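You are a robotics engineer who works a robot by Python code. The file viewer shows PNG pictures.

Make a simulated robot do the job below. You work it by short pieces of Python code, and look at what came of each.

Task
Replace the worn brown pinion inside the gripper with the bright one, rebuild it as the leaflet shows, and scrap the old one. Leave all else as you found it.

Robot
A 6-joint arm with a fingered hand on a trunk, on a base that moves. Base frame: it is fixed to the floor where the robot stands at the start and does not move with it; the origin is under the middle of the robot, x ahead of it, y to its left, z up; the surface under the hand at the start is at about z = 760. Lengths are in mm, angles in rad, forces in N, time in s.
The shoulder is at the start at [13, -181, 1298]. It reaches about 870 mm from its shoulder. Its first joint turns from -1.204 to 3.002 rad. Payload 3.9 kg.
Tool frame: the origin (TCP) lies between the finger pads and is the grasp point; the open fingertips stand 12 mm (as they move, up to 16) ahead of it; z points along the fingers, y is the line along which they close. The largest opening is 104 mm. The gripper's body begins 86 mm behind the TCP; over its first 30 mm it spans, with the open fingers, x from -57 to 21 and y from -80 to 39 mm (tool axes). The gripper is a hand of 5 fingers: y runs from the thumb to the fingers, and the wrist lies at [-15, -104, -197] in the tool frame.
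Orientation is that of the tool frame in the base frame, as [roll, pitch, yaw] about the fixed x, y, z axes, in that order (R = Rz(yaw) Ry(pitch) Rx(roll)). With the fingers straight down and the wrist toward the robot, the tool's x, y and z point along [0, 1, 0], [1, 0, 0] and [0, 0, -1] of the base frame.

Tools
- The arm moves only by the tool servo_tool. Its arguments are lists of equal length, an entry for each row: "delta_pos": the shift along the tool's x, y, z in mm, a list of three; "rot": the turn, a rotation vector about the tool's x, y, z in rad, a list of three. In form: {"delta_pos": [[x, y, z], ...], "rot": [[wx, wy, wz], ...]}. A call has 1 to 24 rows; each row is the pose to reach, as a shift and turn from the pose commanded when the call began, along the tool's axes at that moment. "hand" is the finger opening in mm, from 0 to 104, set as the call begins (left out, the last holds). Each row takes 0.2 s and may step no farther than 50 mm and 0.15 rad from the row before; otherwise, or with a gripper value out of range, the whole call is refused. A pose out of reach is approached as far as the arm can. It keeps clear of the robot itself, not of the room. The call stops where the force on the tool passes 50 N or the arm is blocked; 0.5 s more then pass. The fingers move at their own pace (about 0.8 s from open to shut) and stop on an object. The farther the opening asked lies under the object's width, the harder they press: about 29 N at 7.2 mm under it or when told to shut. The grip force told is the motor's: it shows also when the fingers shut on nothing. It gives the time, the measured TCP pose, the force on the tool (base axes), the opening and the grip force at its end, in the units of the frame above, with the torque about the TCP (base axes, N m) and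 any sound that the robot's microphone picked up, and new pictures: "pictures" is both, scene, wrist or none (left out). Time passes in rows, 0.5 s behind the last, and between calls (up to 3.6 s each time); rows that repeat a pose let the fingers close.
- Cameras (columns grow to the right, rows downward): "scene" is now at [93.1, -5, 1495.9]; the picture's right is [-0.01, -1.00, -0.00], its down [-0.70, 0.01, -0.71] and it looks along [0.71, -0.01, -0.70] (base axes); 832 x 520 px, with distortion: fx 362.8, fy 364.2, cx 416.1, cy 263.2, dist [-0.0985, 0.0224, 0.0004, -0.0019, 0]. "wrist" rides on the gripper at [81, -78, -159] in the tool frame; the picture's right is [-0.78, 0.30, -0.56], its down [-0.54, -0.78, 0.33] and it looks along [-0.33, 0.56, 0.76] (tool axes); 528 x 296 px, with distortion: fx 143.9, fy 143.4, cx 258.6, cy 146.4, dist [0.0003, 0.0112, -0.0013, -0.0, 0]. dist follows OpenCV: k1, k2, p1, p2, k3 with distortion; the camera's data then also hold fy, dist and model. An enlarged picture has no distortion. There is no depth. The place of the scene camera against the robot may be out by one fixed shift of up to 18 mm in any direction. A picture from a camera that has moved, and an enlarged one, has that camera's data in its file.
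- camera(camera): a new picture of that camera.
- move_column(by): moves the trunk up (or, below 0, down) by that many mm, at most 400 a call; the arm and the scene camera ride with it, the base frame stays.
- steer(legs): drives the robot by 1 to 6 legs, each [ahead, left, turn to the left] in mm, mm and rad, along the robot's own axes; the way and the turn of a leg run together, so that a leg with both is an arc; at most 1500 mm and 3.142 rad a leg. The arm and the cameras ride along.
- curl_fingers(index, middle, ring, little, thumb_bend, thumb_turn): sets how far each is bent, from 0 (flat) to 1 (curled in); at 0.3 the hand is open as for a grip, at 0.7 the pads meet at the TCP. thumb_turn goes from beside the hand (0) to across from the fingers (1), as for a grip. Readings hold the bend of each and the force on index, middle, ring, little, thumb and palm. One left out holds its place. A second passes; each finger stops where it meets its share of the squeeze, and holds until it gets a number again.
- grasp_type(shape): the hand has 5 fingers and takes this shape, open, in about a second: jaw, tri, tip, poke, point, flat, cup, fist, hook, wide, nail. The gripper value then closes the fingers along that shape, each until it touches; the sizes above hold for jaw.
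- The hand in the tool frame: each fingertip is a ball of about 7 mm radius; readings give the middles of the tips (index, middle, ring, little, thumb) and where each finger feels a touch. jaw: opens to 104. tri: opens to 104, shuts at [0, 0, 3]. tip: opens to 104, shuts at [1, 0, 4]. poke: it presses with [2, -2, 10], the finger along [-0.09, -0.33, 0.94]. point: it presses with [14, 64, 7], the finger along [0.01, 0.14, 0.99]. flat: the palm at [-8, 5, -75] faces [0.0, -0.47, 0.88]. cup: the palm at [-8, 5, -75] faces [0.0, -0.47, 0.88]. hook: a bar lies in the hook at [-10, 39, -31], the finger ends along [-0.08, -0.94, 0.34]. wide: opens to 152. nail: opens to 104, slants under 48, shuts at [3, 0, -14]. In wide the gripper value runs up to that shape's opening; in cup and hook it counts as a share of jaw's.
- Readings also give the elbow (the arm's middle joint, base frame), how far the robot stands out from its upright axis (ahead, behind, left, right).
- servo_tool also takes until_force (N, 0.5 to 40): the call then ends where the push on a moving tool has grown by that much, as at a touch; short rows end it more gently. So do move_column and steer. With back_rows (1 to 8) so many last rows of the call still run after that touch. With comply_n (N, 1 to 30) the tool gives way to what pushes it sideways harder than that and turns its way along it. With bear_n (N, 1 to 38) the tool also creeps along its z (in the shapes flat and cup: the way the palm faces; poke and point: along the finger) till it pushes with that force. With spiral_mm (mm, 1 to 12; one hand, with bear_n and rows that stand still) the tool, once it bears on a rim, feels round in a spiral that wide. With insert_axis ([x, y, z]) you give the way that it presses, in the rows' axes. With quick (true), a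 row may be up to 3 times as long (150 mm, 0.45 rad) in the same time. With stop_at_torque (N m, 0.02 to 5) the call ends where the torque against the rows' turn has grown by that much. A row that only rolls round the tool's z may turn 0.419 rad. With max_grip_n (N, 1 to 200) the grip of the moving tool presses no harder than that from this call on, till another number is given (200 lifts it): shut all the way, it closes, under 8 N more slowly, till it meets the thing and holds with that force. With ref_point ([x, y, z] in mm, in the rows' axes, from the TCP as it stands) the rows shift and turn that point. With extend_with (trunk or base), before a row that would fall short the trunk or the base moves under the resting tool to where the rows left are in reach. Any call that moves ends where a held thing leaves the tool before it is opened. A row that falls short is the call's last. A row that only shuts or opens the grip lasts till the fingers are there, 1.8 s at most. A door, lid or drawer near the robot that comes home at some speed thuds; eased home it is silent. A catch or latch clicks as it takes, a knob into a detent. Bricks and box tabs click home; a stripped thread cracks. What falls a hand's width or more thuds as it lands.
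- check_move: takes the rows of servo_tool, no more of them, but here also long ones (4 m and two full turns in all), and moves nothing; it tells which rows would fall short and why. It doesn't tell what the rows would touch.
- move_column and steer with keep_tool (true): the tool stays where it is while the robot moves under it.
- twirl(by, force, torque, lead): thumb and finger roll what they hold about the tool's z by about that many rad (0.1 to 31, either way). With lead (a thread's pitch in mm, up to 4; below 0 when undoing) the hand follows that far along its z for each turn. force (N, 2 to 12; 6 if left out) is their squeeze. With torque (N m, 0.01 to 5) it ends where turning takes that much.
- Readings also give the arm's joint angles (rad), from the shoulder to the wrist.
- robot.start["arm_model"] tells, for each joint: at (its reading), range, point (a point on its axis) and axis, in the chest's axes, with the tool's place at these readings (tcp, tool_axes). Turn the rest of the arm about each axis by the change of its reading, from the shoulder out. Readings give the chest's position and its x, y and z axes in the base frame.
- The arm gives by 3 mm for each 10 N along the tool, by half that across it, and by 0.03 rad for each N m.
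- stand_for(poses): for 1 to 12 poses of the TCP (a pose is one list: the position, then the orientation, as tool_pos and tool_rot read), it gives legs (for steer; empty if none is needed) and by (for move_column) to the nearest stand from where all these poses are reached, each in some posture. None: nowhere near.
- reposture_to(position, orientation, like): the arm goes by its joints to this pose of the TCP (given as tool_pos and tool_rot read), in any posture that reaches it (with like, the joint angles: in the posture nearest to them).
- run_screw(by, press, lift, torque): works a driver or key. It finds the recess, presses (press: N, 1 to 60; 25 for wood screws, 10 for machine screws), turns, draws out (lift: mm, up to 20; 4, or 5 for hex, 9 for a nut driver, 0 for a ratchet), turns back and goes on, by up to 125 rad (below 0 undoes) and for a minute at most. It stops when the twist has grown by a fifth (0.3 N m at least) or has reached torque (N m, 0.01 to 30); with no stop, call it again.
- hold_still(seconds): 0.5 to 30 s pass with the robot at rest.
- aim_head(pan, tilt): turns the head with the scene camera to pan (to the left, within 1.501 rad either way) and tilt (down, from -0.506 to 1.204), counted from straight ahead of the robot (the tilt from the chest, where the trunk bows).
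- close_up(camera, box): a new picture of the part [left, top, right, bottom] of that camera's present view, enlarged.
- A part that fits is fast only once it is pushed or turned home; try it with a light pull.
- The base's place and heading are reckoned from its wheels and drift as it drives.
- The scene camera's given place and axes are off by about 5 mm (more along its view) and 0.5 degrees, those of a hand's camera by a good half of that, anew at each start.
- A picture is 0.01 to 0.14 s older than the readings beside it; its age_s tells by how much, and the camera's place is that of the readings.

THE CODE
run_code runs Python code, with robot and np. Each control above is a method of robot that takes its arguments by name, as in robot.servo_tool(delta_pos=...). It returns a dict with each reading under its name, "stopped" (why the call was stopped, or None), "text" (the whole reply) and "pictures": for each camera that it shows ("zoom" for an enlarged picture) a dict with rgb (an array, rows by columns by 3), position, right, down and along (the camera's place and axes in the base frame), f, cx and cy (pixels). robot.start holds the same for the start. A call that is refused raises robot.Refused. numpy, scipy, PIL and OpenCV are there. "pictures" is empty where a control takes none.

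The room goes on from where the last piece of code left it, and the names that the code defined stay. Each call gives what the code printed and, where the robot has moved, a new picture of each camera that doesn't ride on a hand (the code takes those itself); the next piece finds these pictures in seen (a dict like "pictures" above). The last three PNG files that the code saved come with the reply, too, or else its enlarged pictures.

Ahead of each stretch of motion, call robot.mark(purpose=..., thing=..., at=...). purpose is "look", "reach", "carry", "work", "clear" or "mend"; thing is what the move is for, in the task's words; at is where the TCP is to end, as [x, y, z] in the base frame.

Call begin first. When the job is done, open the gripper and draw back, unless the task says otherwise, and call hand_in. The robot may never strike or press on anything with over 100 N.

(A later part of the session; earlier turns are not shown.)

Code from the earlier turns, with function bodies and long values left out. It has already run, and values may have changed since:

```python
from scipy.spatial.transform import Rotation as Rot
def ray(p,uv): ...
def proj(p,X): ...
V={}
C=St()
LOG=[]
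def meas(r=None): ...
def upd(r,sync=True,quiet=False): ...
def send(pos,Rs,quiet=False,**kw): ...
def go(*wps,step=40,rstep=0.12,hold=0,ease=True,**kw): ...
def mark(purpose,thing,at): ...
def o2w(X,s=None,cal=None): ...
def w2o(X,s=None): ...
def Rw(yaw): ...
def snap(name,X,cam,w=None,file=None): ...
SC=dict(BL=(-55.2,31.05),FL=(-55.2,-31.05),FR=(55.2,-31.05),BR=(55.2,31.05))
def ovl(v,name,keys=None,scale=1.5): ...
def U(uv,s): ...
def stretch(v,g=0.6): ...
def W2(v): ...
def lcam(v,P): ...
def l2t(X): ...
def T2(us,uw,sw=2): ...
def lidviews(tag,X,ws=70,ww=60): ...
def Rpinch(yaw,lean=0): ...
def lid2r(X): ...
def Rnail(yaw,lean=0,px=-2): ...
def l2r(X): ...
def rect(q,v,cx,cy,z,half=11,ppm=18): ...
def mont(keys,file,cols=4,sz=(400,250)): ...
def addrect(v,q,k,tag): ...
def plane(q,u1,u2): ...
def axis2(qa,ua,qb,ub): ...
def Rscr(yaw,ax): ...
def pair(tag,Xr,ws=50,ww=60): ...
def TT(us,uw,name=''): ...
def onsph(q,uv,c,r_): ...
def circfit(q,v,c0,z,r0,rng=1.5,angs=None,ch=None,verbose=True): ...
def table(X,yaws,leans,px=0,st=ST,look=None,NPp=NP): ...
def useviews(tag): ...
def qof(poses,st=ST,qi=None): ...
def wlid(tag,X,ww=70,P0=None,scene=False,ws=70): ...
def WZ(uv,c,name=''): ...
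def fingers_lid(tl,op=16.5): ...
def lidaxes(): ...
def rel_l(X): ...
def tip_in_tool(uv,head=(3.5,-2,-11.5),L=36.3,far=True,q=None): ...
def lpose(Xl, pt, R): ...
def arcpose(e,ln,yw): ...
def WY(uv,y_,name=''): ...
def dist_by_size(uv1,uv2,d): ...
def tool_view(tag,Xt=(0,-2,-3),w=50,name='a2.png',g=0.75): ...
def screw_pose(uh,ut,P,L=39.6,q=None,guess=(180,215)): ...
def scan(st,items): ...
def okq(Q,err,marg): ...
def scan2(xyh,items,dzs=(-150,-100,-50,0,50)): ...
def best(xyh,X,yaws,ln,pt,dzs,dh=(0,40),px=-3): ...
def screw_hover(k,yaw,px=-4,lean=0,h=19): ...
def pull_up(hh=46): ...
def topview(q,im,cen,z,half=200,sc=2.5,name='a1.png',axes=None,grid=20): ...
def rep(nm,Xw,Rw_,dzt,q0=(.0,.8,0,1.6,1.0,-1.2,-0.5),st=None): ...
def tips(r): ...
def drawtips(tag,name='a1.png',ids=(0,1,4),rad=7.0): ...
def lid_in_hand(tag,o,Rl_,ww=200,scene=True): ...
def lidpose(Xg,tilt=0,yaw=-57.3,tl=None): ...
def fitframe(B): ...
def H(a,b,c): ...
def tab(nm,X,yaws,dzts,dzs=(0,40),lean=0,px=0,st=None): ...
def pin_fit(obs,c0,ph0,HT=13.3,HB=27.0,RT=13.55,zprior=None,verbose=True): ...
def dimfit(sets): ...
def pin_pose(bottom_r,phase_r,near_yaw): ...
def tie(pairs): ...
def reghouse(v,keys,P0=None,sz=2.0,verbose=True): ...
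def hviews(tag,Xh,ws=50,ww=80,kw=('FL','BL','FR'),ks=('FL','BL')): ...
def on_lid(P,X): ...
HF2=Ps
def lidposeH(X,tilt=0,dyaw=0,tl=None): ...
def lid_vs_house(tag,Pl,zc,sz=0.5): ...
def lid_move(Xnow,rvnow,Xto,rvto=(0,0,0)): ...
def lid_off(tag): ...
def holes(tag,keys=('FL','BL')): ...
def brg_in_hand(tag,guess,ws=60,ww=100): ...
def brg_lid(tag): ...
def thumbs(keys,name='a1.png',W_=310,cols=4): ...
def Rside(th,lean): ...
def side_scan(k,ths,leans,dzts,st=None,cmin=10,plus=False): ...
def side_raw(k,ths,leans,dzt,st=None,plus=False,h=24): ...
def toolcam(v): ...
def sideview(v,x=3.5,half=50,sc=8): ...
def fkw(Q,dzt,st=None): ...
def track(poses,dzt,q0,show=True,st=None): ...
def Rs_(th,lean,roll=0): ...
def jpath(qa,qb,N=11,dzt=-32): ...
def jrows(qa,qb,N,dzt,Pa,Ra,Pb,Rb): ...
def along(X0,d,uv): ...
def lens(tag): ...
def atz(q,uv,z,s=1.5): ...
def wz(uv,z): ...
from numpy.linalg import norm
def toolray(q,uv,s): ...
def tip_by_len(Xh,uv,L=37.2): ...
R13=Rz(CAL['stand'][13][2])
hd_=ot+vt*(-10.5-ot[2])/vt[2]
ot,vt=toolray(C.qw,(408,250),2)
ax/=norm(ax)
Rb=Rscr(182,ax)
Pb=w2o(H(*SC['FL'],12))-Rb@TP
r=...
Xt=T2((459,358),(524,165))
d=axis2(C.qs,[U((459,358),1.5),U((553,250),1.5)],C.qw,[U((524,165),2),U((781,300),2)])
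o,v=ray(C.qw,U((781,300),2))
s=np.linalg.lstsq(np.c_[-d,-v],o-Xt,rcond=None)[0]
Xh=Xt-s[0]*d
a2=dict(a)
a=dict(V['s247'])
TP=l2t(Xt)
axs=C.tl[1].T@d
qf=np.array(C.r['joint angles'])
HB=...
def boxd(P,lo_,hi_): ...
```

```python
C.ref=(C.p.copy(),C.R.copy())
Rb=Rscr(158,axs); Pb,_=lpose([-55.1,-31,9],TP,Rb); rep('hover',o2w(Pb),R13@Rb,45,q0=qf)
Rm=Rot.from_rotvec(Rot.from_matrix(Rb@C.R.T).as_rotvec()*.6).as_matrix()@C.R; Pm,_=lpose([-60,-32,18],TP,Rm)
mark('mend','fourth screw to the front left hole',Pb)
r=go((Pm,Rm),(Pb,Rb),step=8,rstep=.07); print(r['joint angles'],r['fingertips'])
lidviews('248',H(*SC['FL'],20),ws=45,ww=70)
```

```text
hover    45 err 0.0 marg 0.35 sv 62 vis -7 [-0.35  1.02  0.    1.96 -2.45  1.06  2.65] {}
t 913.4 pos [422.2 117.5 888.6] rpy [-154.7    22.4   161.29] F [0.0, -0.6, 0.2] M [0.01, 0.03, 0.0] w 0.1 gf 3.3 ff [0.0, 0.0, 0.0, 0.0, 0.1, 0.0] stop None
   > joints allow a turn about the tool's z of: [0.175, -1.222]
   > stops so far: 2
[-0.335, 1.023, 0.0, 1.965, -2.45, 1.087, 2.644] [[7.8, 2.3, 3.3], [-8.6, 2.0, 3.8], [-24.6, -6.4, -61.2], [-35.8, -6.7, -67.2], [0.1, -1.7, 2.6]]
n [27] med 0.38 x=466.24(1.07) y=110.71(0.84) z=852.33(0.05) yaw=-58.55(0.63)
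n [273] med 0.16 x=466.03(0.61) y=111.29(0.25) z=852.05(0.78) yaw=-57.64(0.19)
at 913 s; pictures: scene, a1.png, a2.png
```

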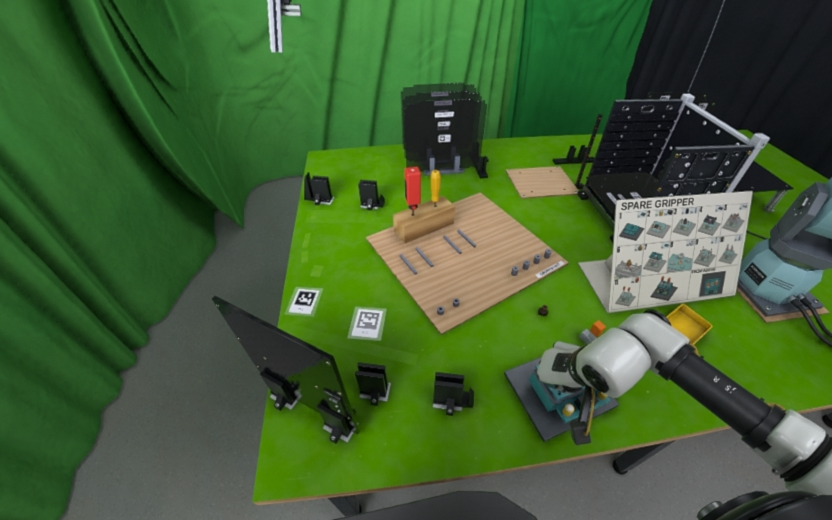

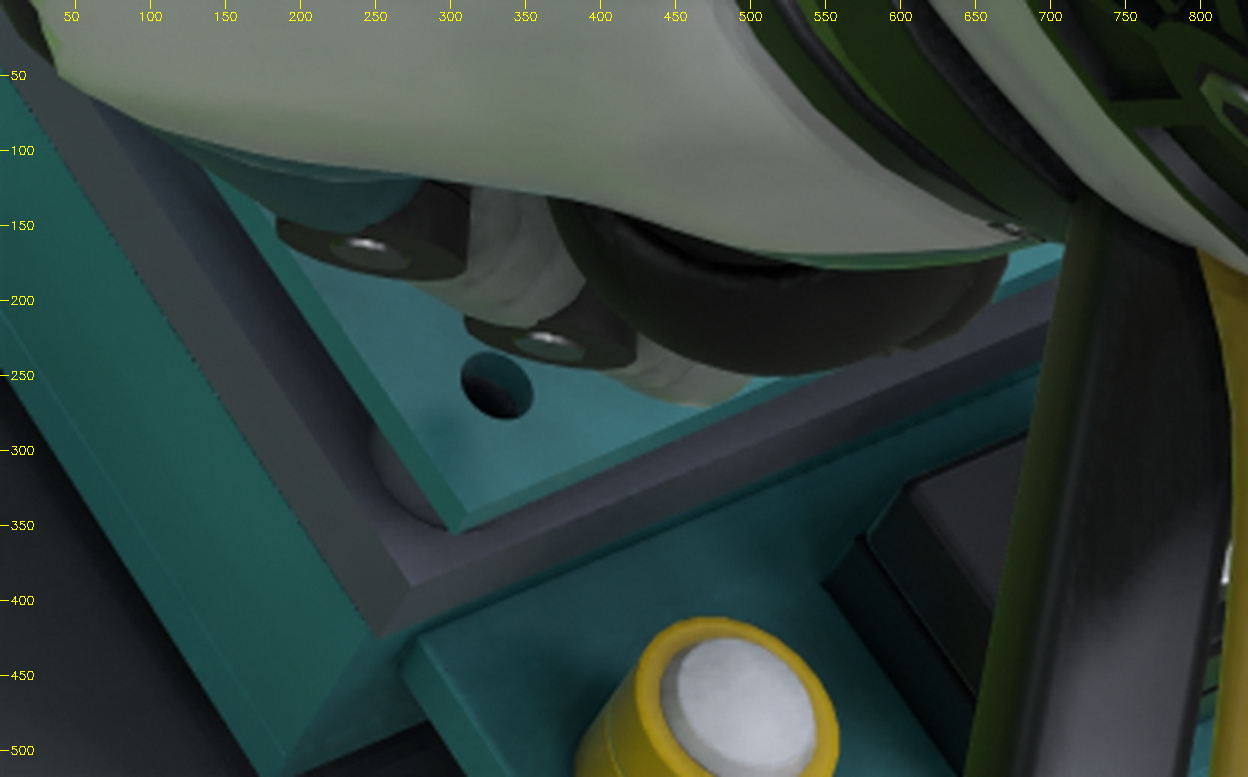

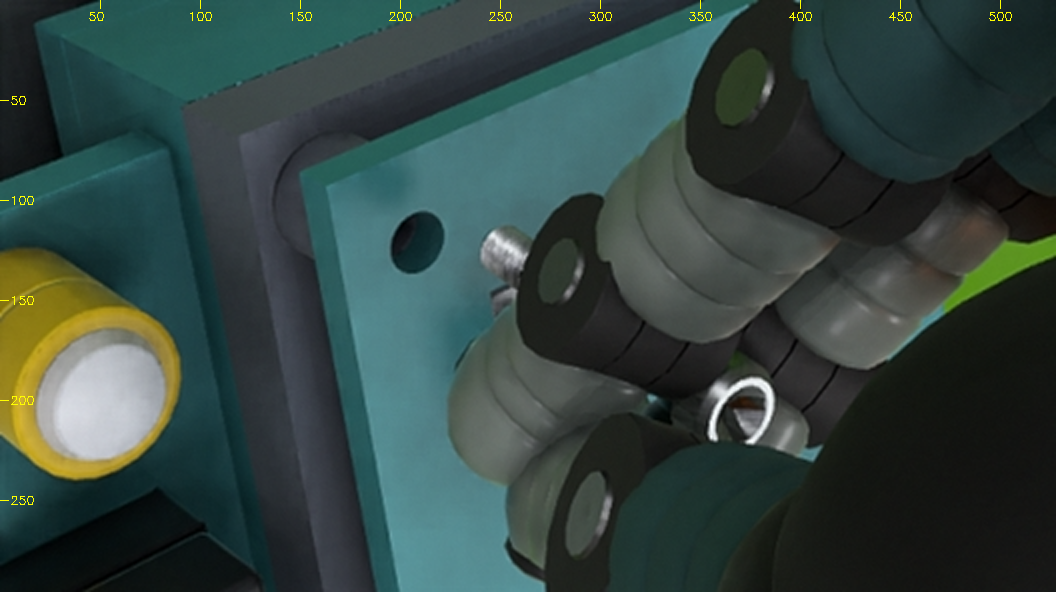

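```python
def wtip(uh,ut,zs=(-12.6,-13.6,-14.6),L=37.7):
    out=None
    for zh in zs:
        ot,vt=toolray(C.qw,uh,2); hd=ot+vt*(zh-ot[2])/vt[2]
        ot,vt=toolray(C.qw,ut,2); e=ot-hd; b_=e@vt; s=-b_+np.sqrt(b_*b_-(e@e-L*L)); tp=ot+vt*s
        Xt=C.tl[0]+C.tl[1]@tp; Xh=C.tl[0]+C.tl[1]@hd
        print('head',hd.round(1),'tip',tp.round(1),'lid tip',Xt.round(1),'axis',((Xt-Xh)/L).round(2))
        if out is None or zh==zs[1]: out=(Xt,Xh,tp,hd)
    return out
Xt,Xh,tp,hd=wtip((741,412),(501,249))
o,v=ray(C.qw,U((417,242),2)); print('hole',o-v*o[2]/v[2],v)
print('scene px of tip',np.ravel(proj(C.qs,Xt))*1.5)
a=snap('wz248',meas()[0]+meas()[1]@[5,10,5],'wrist',w=45); a2=dict(a); a2['rgb']=stretch(a,.7); ovl(a2,'a2.png',keys=['x'],scale=2); qw2=lcam(a,C.Pw)
```

```text
head [ -4.5   4.4 -12.6] tip [ 9.7 22.2 17.4] lid tip [-55.3 -26.9   8.8] axis [-0.06  0.07 -1.  ]
head [ -3.9   3.8 -13.6] tip [10.1 21.7 16.5] lid tip [-55.8 -27.4   9.6] axis [-0.05  0.07 -1.  ]
head [ -3.3   3.2 -14.6] tip [10.5 21.2 15.6] lid tip [-56.3 -28.   10.4] axis [-0.05  0.08 -1.  ]
hole [-54.92 -31.     0.  ] [ 0.45  0.46 -0.77]
scene px of tip [480.95 285.63]
at 913 s; pictures: a2.png
```

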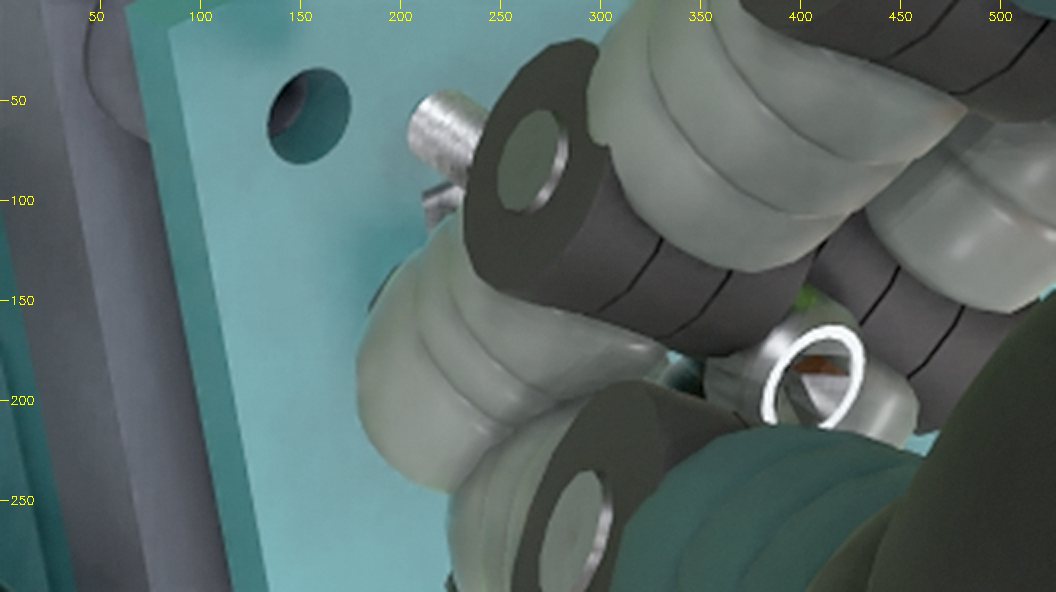

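```python
LA=lidaxes(); dl=np.array([-55.0,-30.9,1.8])-Xt
r=send([C.p+LA@(dl*f) for f in ([.6,.6,.35],[.95,.95,.75],[1,1,1])],[C.R]*3,until_force=2.5); print(r['fingertips'])
lidviews('249',H(*SC['FL'],12),ws=40,ww=55)
```

```text
t 914.5 pos [416.7 116.7 881.4] rpy [-154.76   22.46  161.23] F [1.0, -0.2, 0.2] M [0.01, -0.01, -0.03] w 0.1 gf 3.4 ff [0.0, 0.0, 0.1, 0.0, 0.0, 0.1] stop None
   > joints allow a turn about the tool's z of: [0.175, -1.222]
   > stops so far: 2
[[7.8, 2.3, 3.3], [-8.6, 2.0, 3.8], [-24.6, -6.4, -61.2], [-36.3, -6.6, -66.1], [0.1, -1.7, 2.6]]
n [5] med 0.21 x=466.66(1.10) y=111.04(0.92) z=852.33(0.05) yaw=-58.71(0.65)
n [204] med 0.16 x=466.42(0.73) y=111.04(0.30) z=852.69(0.85) yaw=-57.62(0.23)
at 915 s; pictures: scene, a1.png, a2.png
```

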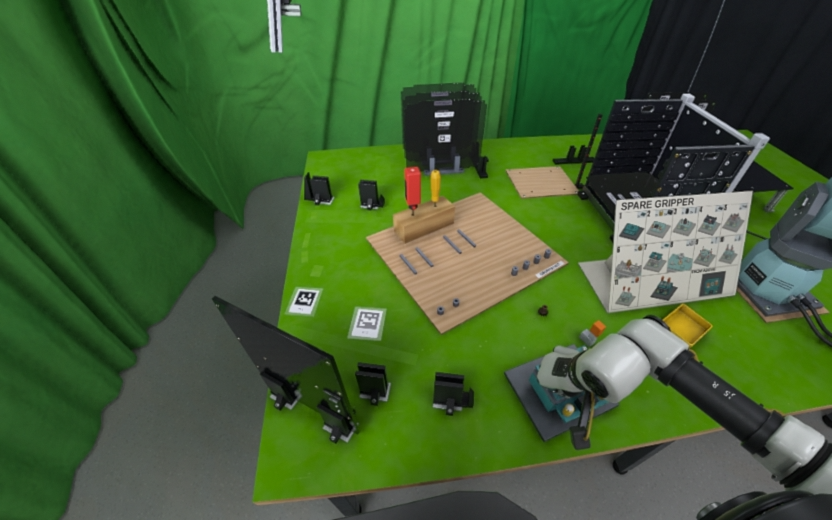

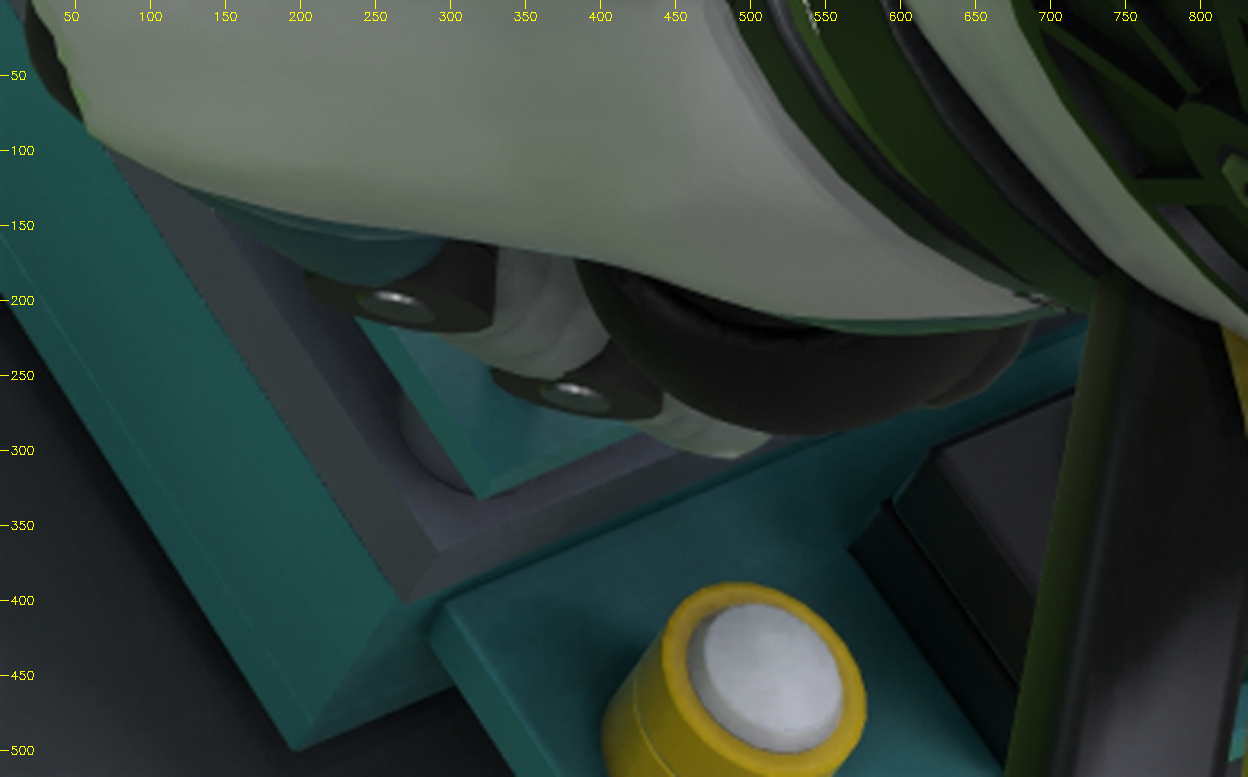

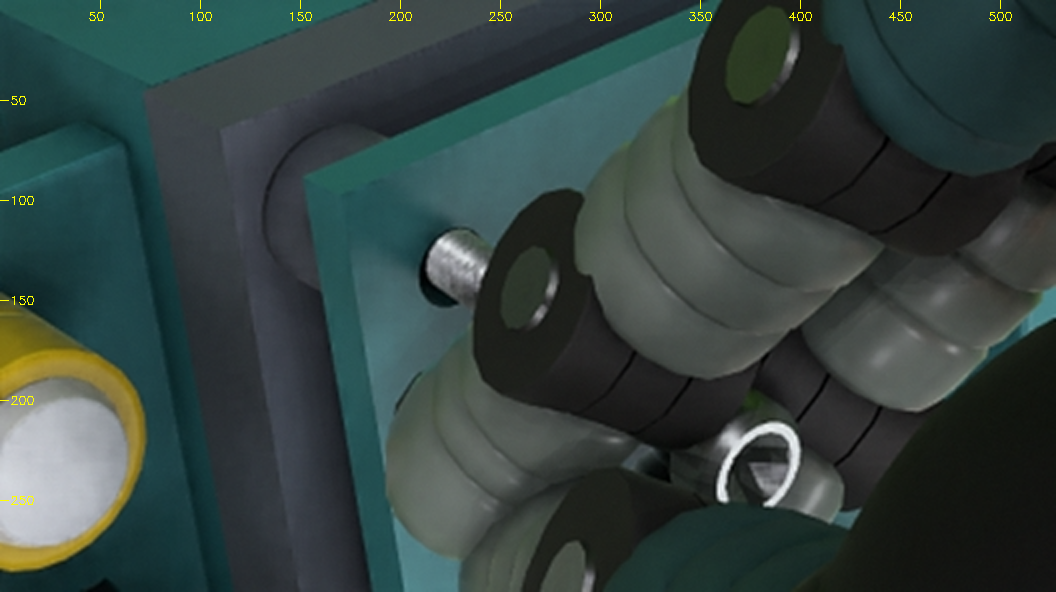

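```python
Xt,Xh,tp,hd=wtip((759,467),(451,258))
o,v=ray(C.qw,U((452,267),2)); print('hole',o-v*o[2]/v[2],v)
for k,(p,r_) in HB.items(): print(k,(C.tl[0]+C.tl[1]@np.array(p)).round(1),end=' ')
```

```text
head [ -4.5   4.4 -12.6] tip [10.1 22.2 17.3] lid tip [-56.2 -31.6   0.8] axis [-0.06  0.06 -1.  ]
head [ -3.9   3.9 -13.6] tip [10.4 21.7 16.4] lid tip [-56.7 -32.2   1.7] axis [-0.06  0.07 -1.  ]
head [ -3.4   3.3 -14.6] tip [10.8 21.2 15.4] lid tip [-57.2 -32.7   2.5] axis [-0.05  0.07 -1.  ]
hole [-54.88 -31.11   0.  ] [ 0.46  0.49 -0.74]
idx [-52.9 -44.7  21.2] mid [-40.9 -35.1  27.2] thb [-45.8 -44.1  27.3] idxDIP [-67.5 -33.5  28.8] midDIP [-55.5 -23.2  35.3] thbIP [-44.5 -59.1  49. ] idxo [-58.9 -35.1  15.4] mido [-46.9 -24.8  21.9] thbo [-39.  -54.4  31.7]
at 915 s; pictures: none, as the robot has not moved
```

```python
LA=lidaxes(); p0=C.p.copy(); mark('work','screw into the front left hole',p0+[0,0,-10])
r=send([p0+LA@np.array(d_) for d_ in ([1.5,1.0,-1.2],[1.7,1.15,-3],[1.6,1.3,-5.2],[1.5,1.4,-7.5],[1.4,1.5,-10])],[C.R]*5,until_force=2.5); print(r['fingertips'])
wlid('250',H(*SC['FL'],12),ww=55)
```

```text
t 915.9 pos [419.9 115.9 870.7] rpy [-154.64   22.46  161.17] F [0.0, 0.0, -0.3] M [0.0, 0.01, 0.02] w 0.1 gf 3.4 ff [0.0, 0.0, 0.0, 0.0, 0.1, 0.0] stop None
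   > joints allow a turn about the tool's z of: [0.175, -1.222]
   > stops so far: 2
[[7.8, 2.3, 3.3], [-8.6, 2.0, 3.8], [-24.6, -6.4, -61.2], [-36.3, -6.6, -66.1], [0.1, -1.7, 2.6]]
n [176] med 0.22 x=466.78(0.74) y=110.86(0.34) z=853.18(0.78) yaw=-57.52(0.25)
at 916 s; pictures: scene, a2.png
```

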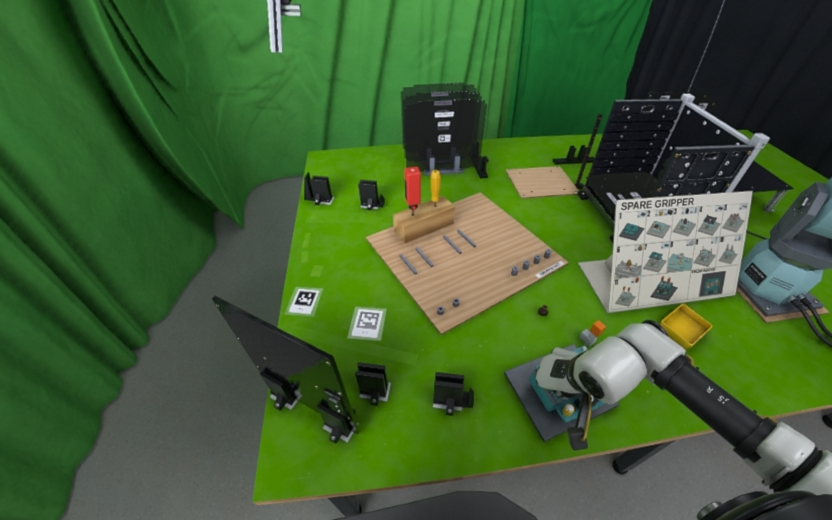

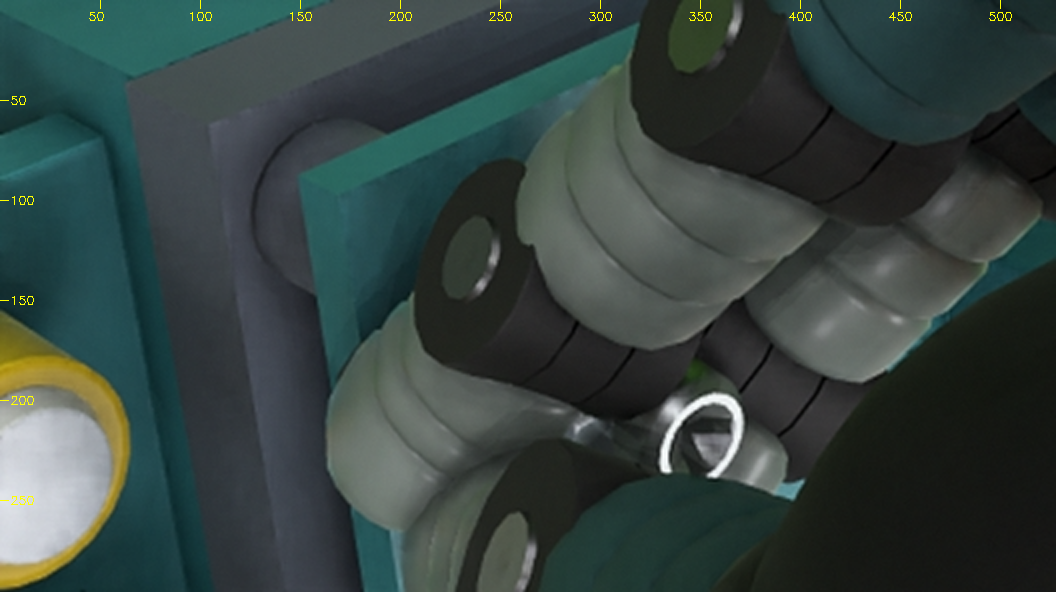

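```python
Xt,Xh,tp,hd=wtip((701,437),(393,228))
axs=(tp-hd)/norm(tp-hd); piv=hd+8.3*axs
a_=np.array([.03,.2,.98]); a_/=norm(a_); Rn=Rscr(166,a_)
LA=lidaxes(); Pv=C.p+C.R@piv; pl=C.tl[0]+C.tl[1]@piv; print('pivot lid',pl)
dP=LA@np.array([-55-pl[0],-31-pl[1],-1.0]); print(dP)
rv=Rot.from_matrix(Rn@C.R.T).as_rotvec(); print(np.degrees(norm(rv)))
Rs_l=[Rot.from_rotvec(rv*f).as_matrix()@C.R for f in np.linspace(0,1,9)[1:]]
pos=[Pv+dP*f-R@piv for f,R in zip(np.linspace(0,1,9)[1:],Rs_l)]
rep('end',o2w(pos[-1]),R13@Rn,45,q0=C.r['joint angles'])
mark('mend','screw in the front left hole',pos[-1])
r=send(pos,Rs_l,until_force=3); print(r['fingertips'])
lidviews('251',H(*SC['FL'],14),ws=40,ww=55)
```

```text
head [ -4.6   4.5 -12.6] tip [ 9.9 22.3 17.3] lid tip [-54.5 -29.5  -9.5] axis [-0.06  0.06 -1.  ]
head [ -4.    3.9 -13.6] tip [10.3 21.7 16.4] lid tip [-55.  -30.   -8.7] axis [-0.05  0.07 -1.  ]
head [ -3.4   3.3 -14.6] tip [10.6 21.2 15.5] lid tip [-55.6 -30.6  -7.8] axis [-0.05  0.07 -1.  ]
pivot lid [-53.43 -32.01  20.63]
[ 0.07  1.87 -1.  ]
25.20067231281338
end      45 err 0.0 marg 0.85 sv 65 vis 22 [-0.31  1.    0.    1.58 -1.74  0.99  2.04] {}
t 918.1 pos [420.1 118.4 868.4] rpy [-168.45    1.78  164.5 ] F [0.0, 0.6, 0.1] M [-0.01, -0.02, -0.01] w 0.1 gf 4.8 ff [0.6, 0.1, 0.0, 0.1, 0.1, 0.1] stop None
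   > touch: [[2.1, 6.5, -12.0], -, -, -, -]
   > joints allow a turn about the tool's z of: [0.524, -1.222]
   > stops so far: 2
[[7.8, 2.3, 3.3], [-8.5, 1.0, 3.1], [-25.9, -5.8, -62.2], [-35.4, -6.9, -66.5], [0.1, -1.7, 2.6]]
n [61] med 0.48 x=464.96(0.33) y=110.68(0.25) z=852.33(0.05) yaw=-57.70(0.29)
n [163] med 0.17 x=465.59(0.70) y=110.91(0.29) z=851.82(0.78) yaw=-57.83(0.32)
at 918 s; pictures: scene, a1.png, a2.png
```

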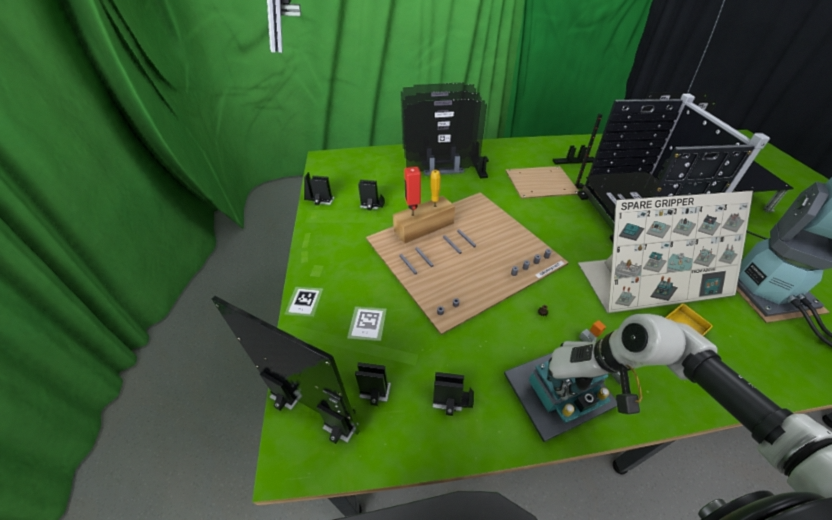

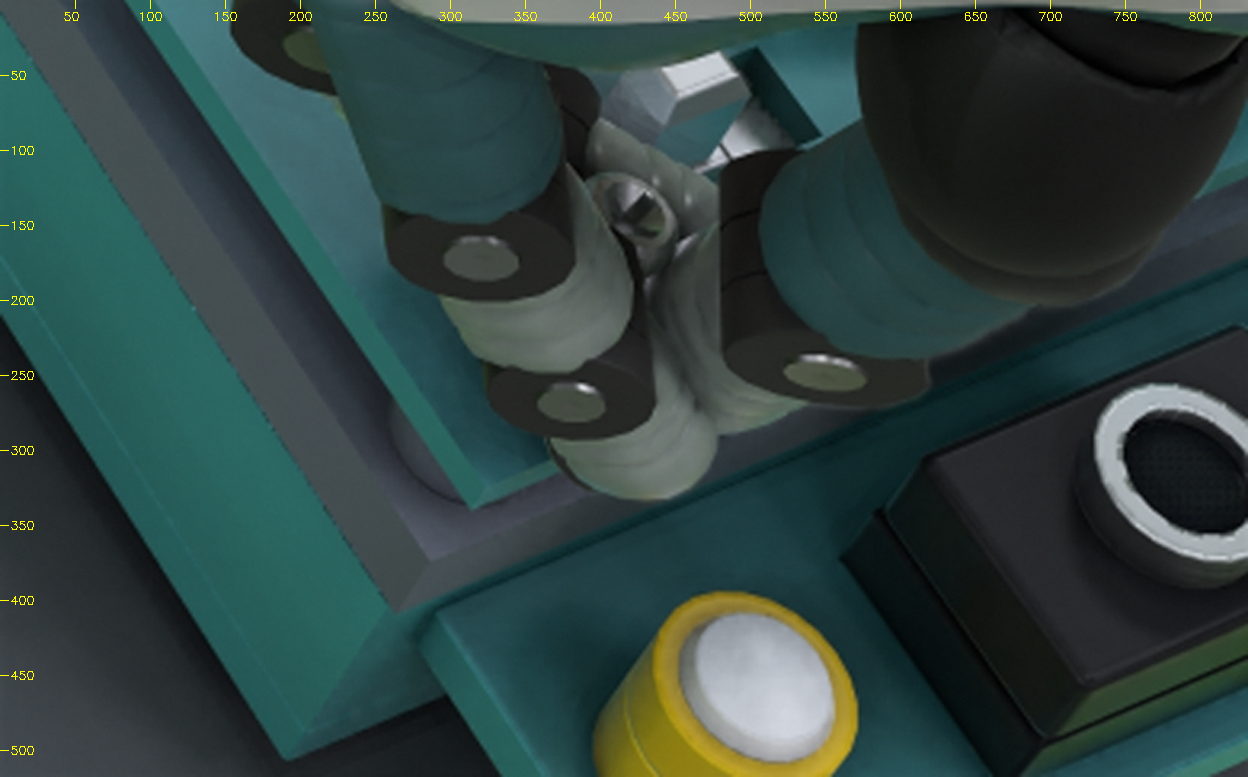

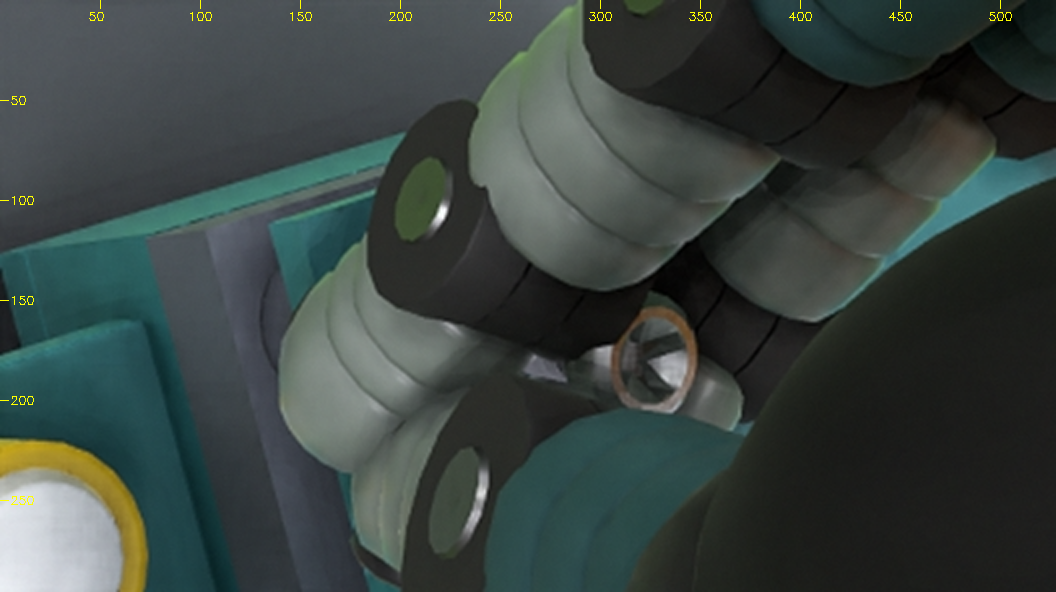

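```python
Xh=T2((632,207),(655,359)); print('tool of hole mouth',l2t([-55,-31,0]))
if norm(Xh[:2]-[-55,-31])<6 and Xh[2]<32:
    mark('clear','screw in the front left hole',C.p)
    r=send([C.p]*3,[C.R]*3,hand=26)
    lidviews('252',H(*SC['FL'],10),ws=40,ww=55)
```

```text
lid [-51.2 -30.8  27.3] tool [ -4.    5.4 -13.2] err 0.1
tool of hole mouth [-0.18 13.38 12.87]
t 919.9 pos [421.1 118.1 869.9] rpy [-168.56    1.83  164.44] F [0.9, 0.7, 4.0] M [0.12, -0.02, -0.03] w 27.8 gf 0.0 ff [4.3, 0.1, 0.0, 0.1, 0.0, 0.0] stop None
   > mean force: [-0.04, -0.49, 1.92]
   > touch: [[5.0, 23.4, 12.2], -, -, -, -]
   > joints allow a turn about the tool's z of: [0.524, -1.222]
   > stops so far: 2
n [100] med 0.21 x=465.14(0.29) y=111.02(0.21) z=852.33(0.05) yaw=-57.93(0.30)
n [157] med 0.11 x=464.93(0.54) y=111.27(0.26) z=852.84(0.67) yaw=-57.82(0.18)
at 920 s; pictures: scene, a1.png, a2.png
```

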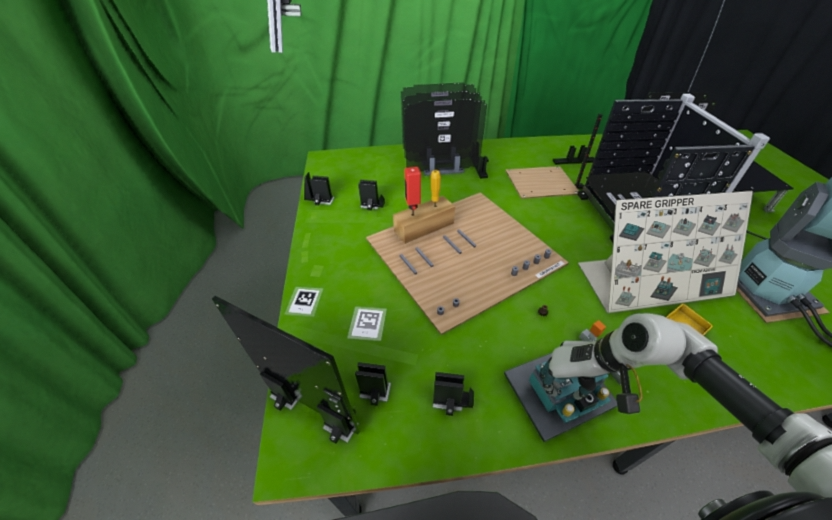

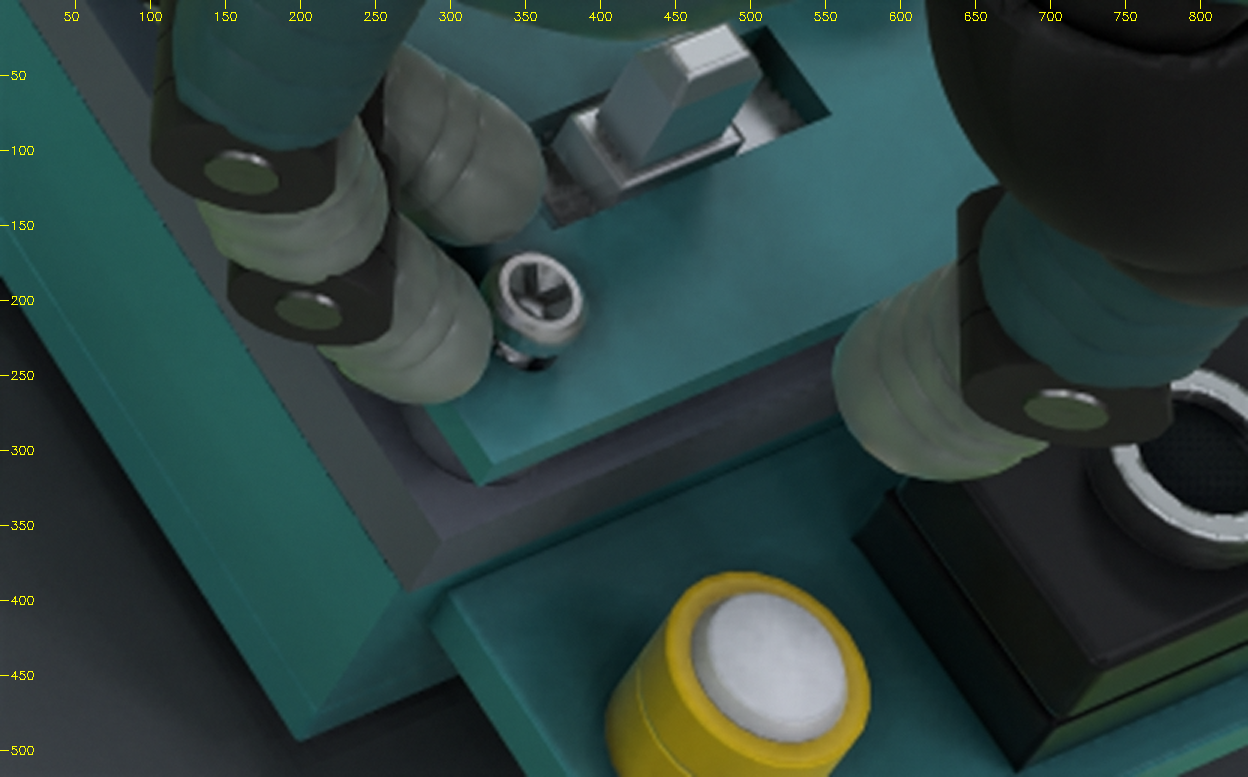

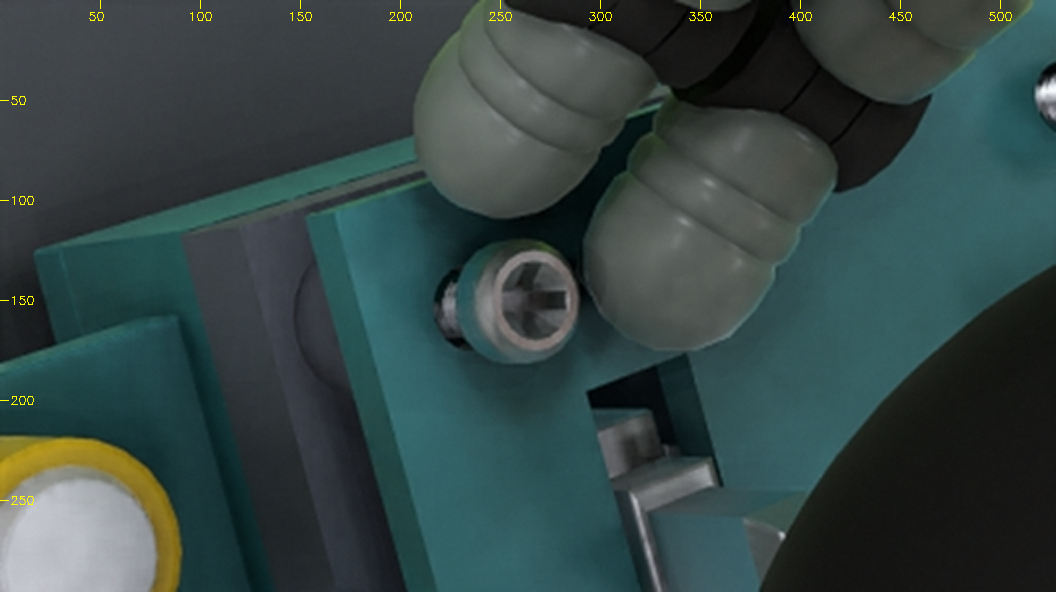

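```python
mark('clear','screw in the front left hole',C.p+[15,0,45])
r=send([C.p+np.array(d_) for d_ in ([0,0,4],[0,1,14],[4,2,28],[15,0,45])],[C.R]*4)
P,X,yw=lid_off('253')
for i,e in enumerate(LOG[:225]):
    if 'tool_pos' in e and 40<e['time_s']<720:
        print(i,'%.0f'%e['time_s'],np.round(e['tool_pos']).astype(int).tolist(),np.round(np.degrees(e['tool_rot'])).astype(int).tolist(),e['shape'],'w%.0f g%.0f'%(e['grip_width'],e['grasp_force']),np.round(e['robot x, y, heading'],2).tolist(),'tr%d'%(57-e['trunk travel left (down, up)'][1]),np.round(e['head pan, tilt'],2).tolist(),np.round(e['joint angles'],1)[[0,1,3,4,5,6]].tolist()) if (i<118) else None
```

```text
1, -1.6, -0.2]
54 147 [834, 601, 1026] [180, 0, 133] jaw w28 g29 [107.6, 231.8, 1.21] tr-250 [-0.95, 0.62] [1.6, 0.6, 1.2, 0.2, -1.9, 0.1]
55 149 [742, 571, 1024] [180, 0, 133] jaw w30 g29 [20.7, 205.0, 1.2] tr-250 [-0.95, 0.62] [1.6, 0.6, 1.2, 0.2, -1.9, 0.1]
56 154 [744, 571, 1023] [180, 0, 133] jaw w29 g29 [20.7, 205.0, 1.2] tr53 [-0.95, 0.62] [0.8, 0.5, 1.0, 0.3, -1.2, 0.2]
57 159 [686, 264, 1024] [180, 0, 159] jaw w29 g29 [207.9, -389.6, 1.67] tr52 [-0.95, 0.62] [0.8, 0.5, 1.0, 0.3, -1.2, 0.2]
58 160 [685, 265, 1023] [180, 0, 159] jaw w28 g29 [207.9, -389.6, 1.67] tr52 [-0.68, 0.85] [0.8, 0.5, 1.0, 0.3, -1.2, 0.2]
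59 163 [477, 159, 1064] [-180, 0, -126] jaw w28 g30 [207.9, -389.6, 1.67] tr52 [-0.68, 0.85] [0.5, 0.6, 1.7, 1.0, -1.7, -0.6]
60 164 [476, 160, 1040] [-180, 0, -126] jaw w28 g29 [207.9, -389.6, 1.67] tr52 [-0.68, 0.85] [0.5, 0.5, 1.7, 1.0, -1.7, -0.6]
61 165 [469, 159, 1041] [180, 0, -126] jaw w28 g29 [207.9, -389.6, 1.67] tr52 [-0.68, 0.85] [0.5, 0.5, 1.7, 1.0, -1.7, -0.6]
62 189 [473, 167, 1031] [-180, -1, -125] jaw w29 g29 [207.9, -389.6, 1.67] tr52 [-0.68, 0.85] [0.5, 0.5, 1.6, 1.0, -1.7, -0.7]
63 190 [474, 165, 1071] [180, -1, -125] jaw w29 g29 [207.9, -389.6, 1.67] tr52 [-0.68, 0.85] [0.6, 0.5, 1.6, 1.0, -1.7, -0.6]
64 194 [269, 137, 818] [-180, 0, -90] jaw w28 g29 [207.9, -389.6, 1.67] tr52 [-0.68, 0.85] [0.6, -0.0, 1.0, 0.6, -1.5, -1.5]
65 195 [275, 139, 819] [-180, 0, -90] jaw w28 g29 [207.9, -389.6, 1.67] tr52 [-0.68, 0.85] [0.6, -0.0, 0.9, 0.6, -1.5, -1.5]
66 198 [286, 142, 817] [-180, 0, -90] jaw w28 g29 [208.0, -389.6, 1.67] tr52 [-0.68, 0.85] [0.6, 0.0, 0.9, 0.7, -1.5, -1.5]
67 200 [420, 137, 1055] [180, 0, -126] jaw w28 g28 [207.9, -389.6, 1.67] tr52 [-0.68, 0.85] [0.5, 0.4, 1.8, 0.9, -1.7, -0.5]
68 202 [421, 135, 1040] [180, 0, -126] jaw w28 g29 [207.9, -389.6, 1.67] tr52 [-0.68, 0.85] [0.4, 0.4, 1.8, 0.9, -1.7, -0.5]
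69 202 [419, 133, 1041] [180, 0, -126] jaw w28 g29 [207.9, -389.6, 1.67] tr52 [-0.68, 0.85] [0.4, 0.4, 1.8, 0.9, -1.7, -0.5]
70 203 [420, 134, 1041] [180, 0, -126] jaw w28 g29 [207.9, -389.6, 1.67] tr52 [-0.68, 0.85] [0.4, 0.4, 1.8, 0.9, -1.7, -0.5]
71 284 [420, 134, 1032] [-180, 0, -126] jaw w30 g29 [207.9, -389.6, 1.67] tr52 [-0.68, 0.85] [0.4, 0.4, 1.8, 0.9, -1.7, -0.5]
72 286 [418, 135, 1048] [-180, 0, -126] jaw w30 g29 [207.9, -389.6, 1.67] tr52 [-0.68, 0.85] [0.5, 0.4, 1.8, 0.9, -1.7, -0.5]
73 287 [420, 132, 1043] [-180, -1, -126] jaw w30 g29 [207.9, -389.6, 1.67] tr52 [-0.68, 0.85] [0.4, 0.4, 1.8, 0.9, -1.7, -0.5]
74 287 [419, 134, 1042] [-180, -1, -126] jaw w30 g29 [207.9, -389.6, 1.67] tr52 [-0.68, 0.85] [0.4, 0.4, 1.8, 0.9, -1.7, -0.5]
75 381 [419, 139, 1036] [-179, 0, 168] jaw w30 g29 [207.9, -389.6, 1.67] tr52 [-0.68, 0.85] [0.4, 0.0, 1.9, -0.2, -1.7, 0.2]
76 383 [419, 139, 1032] [-180, 0, 168] jaw w30 g29 [207.9, -389.6, 1.67] tr52 [-0.68, 0.85] [0.4, 0.0, 1.9, -0.2, -1.6, 0.2]
77 393 [419, 137, 1039] [-179, 0, 168] jaw w30 g29 [207.9, -389.6, 1.67] tr52 [-0.68, 0.85] [0.4, 0.0, 1.9, -0.2, -1.7, 0.2]
78 393 [419, 137, 1039] [-179, 0, 168] jaw w30 g29 [207.9, -389.6, 1.67] tr52 [-0.68, 0.85] [0.4, 0.0, 1.9, -0.2, -1.7, 0.2]
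79 395 [472, 165, 1044] [-180, 0, -126] jaw w30 g29 [207.9, -389.6, 1.67] tr52 [-0.68, 0.85] [0.5, 0.5, 1.6, 1.0, -1.7, -0.6]
80 399 [470, 165, 1028] [180, 0, -126] jaw w30 g29 [207.9, -389.6, 1.67] tr52 [-0.68, 0.85] [0.5, 0.5, 1.6, 1.0, -1.6, -0.7]
81 408 [469, 165, 1029] [180, 0, -119] jaw w31 g29 [207.9, -389.6, 1.67] tr52 [-0.68, 0.85] [0.6, 0.5, 1.6, 1.0, -1.7, -0.8]
82 412 [470, 165, 1041] [-180, 0, -119] jaw w30 g29 [207.9, -389.6, 1.67] tr52 [-0.68, 0.85] [0.6, 0.5, 1.6, 1.0, -1.7, -0.8]
83 412 [470, 165, 1041] [-180, 0, -119] jaw w30 g29 [207.9, -389.6, 1.67] tr52 [-0.68, 0.85] [0.6, 0.5, 1.6, 1.0, -1.7, -0.8]
84 414 [471, 165, 1044] [-180, 0, -119] jaw w33 g13 [207.9, -389.6, 1.67] tr52 [-0.68, 0.85] [0.6, 0.5, 1.6, 1.0, -1.7, -0.8]
85 416 [527, 69, 1050] [-180, 0, -119] jaw w33 g12 [207.9, -389.6, 1.67] tr52 [-0.68, 0.85] [0.2, 1.0, 1.9, 1.5, -1.4, -0.6]
86 417 [527, 69, 1050] [-180, 0, -119] fingers w40 g5 [207.9, -389.6, 1.67] tr52 [-0.68, 0.85] [0.2, 1.0, 1.9, 1.5, -1.4, -0.6]
87 418 [527, 69, 1050] [-180, 0, -119] jaw w21 g29 [207.9, -389.6, 1.67] tr52 [-0.68, 0.85] [0.2, 1.0, 1.9, 1.5, -1.4, -0.6]
88 419 [534, 68, 1047] [178, -10, -124] jaw w21 g29 [207.9, -389.6, 1.67] tr52 [-0.68, 0.85] [0.2, 1.0, 1.8, 1.6, -1.4, -0.6]
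89 420 [534, 72, 1040] [178, -10, -124] jaw w21 g29 [207.9, -389.6, 1.67] tr52 [-0.68, 0.85] [0.2, 1.0, 1.8, 1.6, -1.4, -0.6]
90 423 [531, 70, 1036] [178, -10, -124] jaw w22 g29 [207.9, -389.6, 1.67] tr52 [-0.68, 0.85] [0.2, 1.0, 1.8, 1.6, -1.4, -0.6]
91 426 [530, 70, 1052] [178, -10, -124] jaw w21 g29 [207.9, -389.6, 1.67] tr52 [-0.68, 0.85] [0.2, 1.0, 1.8, 1.6, -1.5, -0.6]
92 426 [530, 70, 1052] [178, -10, -124] jaw w21 g29 [207.9, -389.6, 1.67] tr52 [-0.68, 0.85] [0.2, 1.0, 1.8, 1.6, -1.5, -0.6]
93 428 [483, 38, 1047] [178, -10, -124] jaw w22 g29 [207.9, -389.6, 1.67] tr52 [-0.68, 0.85] [0.1, 1.1, 2.0, 1.6, -1.3, -0.4]
94 429 [479, 38, 1039] [178, -12, -124] jaw w21 g29 [207.9, -389.6, 1.67] tr52 [-0.68, 0.85] [0.1, 1.0, 2.0, 1.6, -1.3, -0.4]
95 432 [481, 36, 1033] [177, -12, -124] jaw w22 g29 [207.9, -389.6, 1.67] tr52 [-0.68, 0.85] [0.1, 1.0, 2.0, 1.6, -1.3, -0.4]
96 436 [478, 38, 1051] [178, -12, -124] jaw w21 g29 [207.9, -389.6, 1.67] tr52 [-0.68, 0.85] [0.1, 1.1, 2.0, 1.6, -1.3, -0.4]
97 436 [478, 38, 1051] [178, -12, -124] jaw w21 g29 [207.9, -389.6, 1.67] tr52 [-0.68, 0.85] [0.1, 1.1, 2.0, 1.6, -1.3, -0.4]
98 440 [695, 262, 1043] [178, -12, 148] jaw w21 g29 [207.9, -389.6, 1.67] tr52 [-0.68, 0.85] [0.7, 0.6, 1.1, 0.4, -1.2, 0.5]
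99 444 [761, 545, 1045] [178, -12, 121] jaw w21 g29 [29.0, 190.8, 1.2] tr52 [-0.68, 0.85] [0.7, 0.6, 1.1, 0.4, -1.2, 0.5]
100 449 [760, 545, 1045] [178, -12, 121] jaw w21 g29 [29.0, 190.4, 1.2] tr-250 [-0.68, 0.85] [1.6, 0.7, 1.2, 0.3, -1.9, 0.3]
101 450 [759, 545, 1044] [178, -12, 121] jaw w21 g29 [29.0, 190.4, 1.2] tr-250 [-0.95, 0.62] [1.6, 0.7, 1.2, 0.3, -1.9, 0.3]
102 452 [854, 574, 1043] [178, -12, 120] jaw w21 g29 [113.2, 228.4, 1.18] tr-250 [-0.95, 0.62] [1.6, 0.7, 1.2, 0.3, -1.9, 0.3]
103 454 [962, 513, 1037] [178, -12, 120] jaw w21 g29 [113.2, 228.3, 1.18] tr-250 [-0.95, 0.62] [2.0, 0.7, 0.4, 0.1, -1.5, -0.0]
104 455 [959, 511, 1024] [179, -11, 119] jaw w21 g29 [113.2, 228.3, 1.18] tr-250 [-0.95, 0.62] [1.9, 0.8, 0.6, 0.2, -1.5, 0.0]
105 459 [958, 512, 950] [179, -12, 119] jaw w21 g29 [113.2, 228.3, 1.18] tr-250 [-0.95, 0.62] [1.5, 0.9, 0.9, 0.4, -1.5, 0.2]
106 462 [958, 511, 950] [179, -12, 119] jaw w75 g0 [113.2, 228.3, 1.18] tr-250 [-0.95, 0.62] [1.5, 0.9, 0.9, 0.4, -1.5, 0.2]
107 464 [957, 510, 1034] [179, -11, 119] jaw w75 g0 [113.2, 228.3, 1.18] tr-250 [-0.95, 0.62] [1.9, 0.8, 0.6, 0.1, -1.5, 0.0]
108 466 [883, 488, 1035] [179, -12, 119] jaw w75 g0 [36.2, 209.5, 1.18] tr-250 [-0.95, 0.62] [1.9, 0.8, 0.6, 0.1, -1.5, 0.0]
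109 469 [884, 487, 1034] [179, -12, 119] jaw w75 g0 [36.3, 209.5, 1.18] tr-50 [-0.95, 0.62] [1.3, 0.7, 0.5, 0.4, -1.1, 0.1]
110 473 [607, 594, 1018] [-180, 0, 152] jaw w75 g0 [36.3, 209.5, 1.18] tr-50 [-0.95, 0.62] [0.7, 0.4, 1.7, 0.4, -1.7, 0.1]
111 476 [624, -43, 1017] [-180, 0, 88] jaw w75 g0 [32.1, 300.2, 0.06] tr-50 [-0.95, 0.62] [0.7, 0.4, 1.7, 0.4, -1.7, 0.1]
112 477 [624, -42, 1018] [-180, 0, 88] jaw w75 g0 [32.1, 300.1, 0.06] tr-50 [-0.2, 0.8] [0.7, 0.4, 1.7, 0.4, -1.7, 0.1]
113 480 [474, 105, 889] [180, 0, 121] jaw w96 g0 [32.1, 300.1, 0.06] tr-50 [-0.2, 0.8] [0.1, 0.2, 2.2, 0.5, -1.6, -0.2]
114 481 [468, 114, 868] [180, 0, 121] jaw w96 g0 [32.1, 300.1, 0.06] tr-50 [-0.2, 0.8] [0.1, 0.2, 2.2, 0.4, -1.6, -0.3]
115 483 [470, 115, 852] [180, 0, 121] jaw w96 g0 [32.1, 300.1, 0.06] tr-50 [-0.2, 0.8] [0.1, 0.2, 2.1, 0.4, -1.5, -0.3]
116 483 [471, 113, 854] [180, 0, 121] jaw w97 g0 [32.1, 300.1, 0.06] tr-50 [-0.2, 0.8] [0.1, 0.2, 2.1, 0.4, -1.5, -0.3]
117 486 [472, 113, 854] [180, 0, 121] jaw w82 g15 [32.1, 300.1, 0.06] tr-50 [-0.2, 0.8] [0.1, 0.2, 2.1, 0.4, -1.5, -0.3]
at 921 s; pictures: scene, a1.png
```

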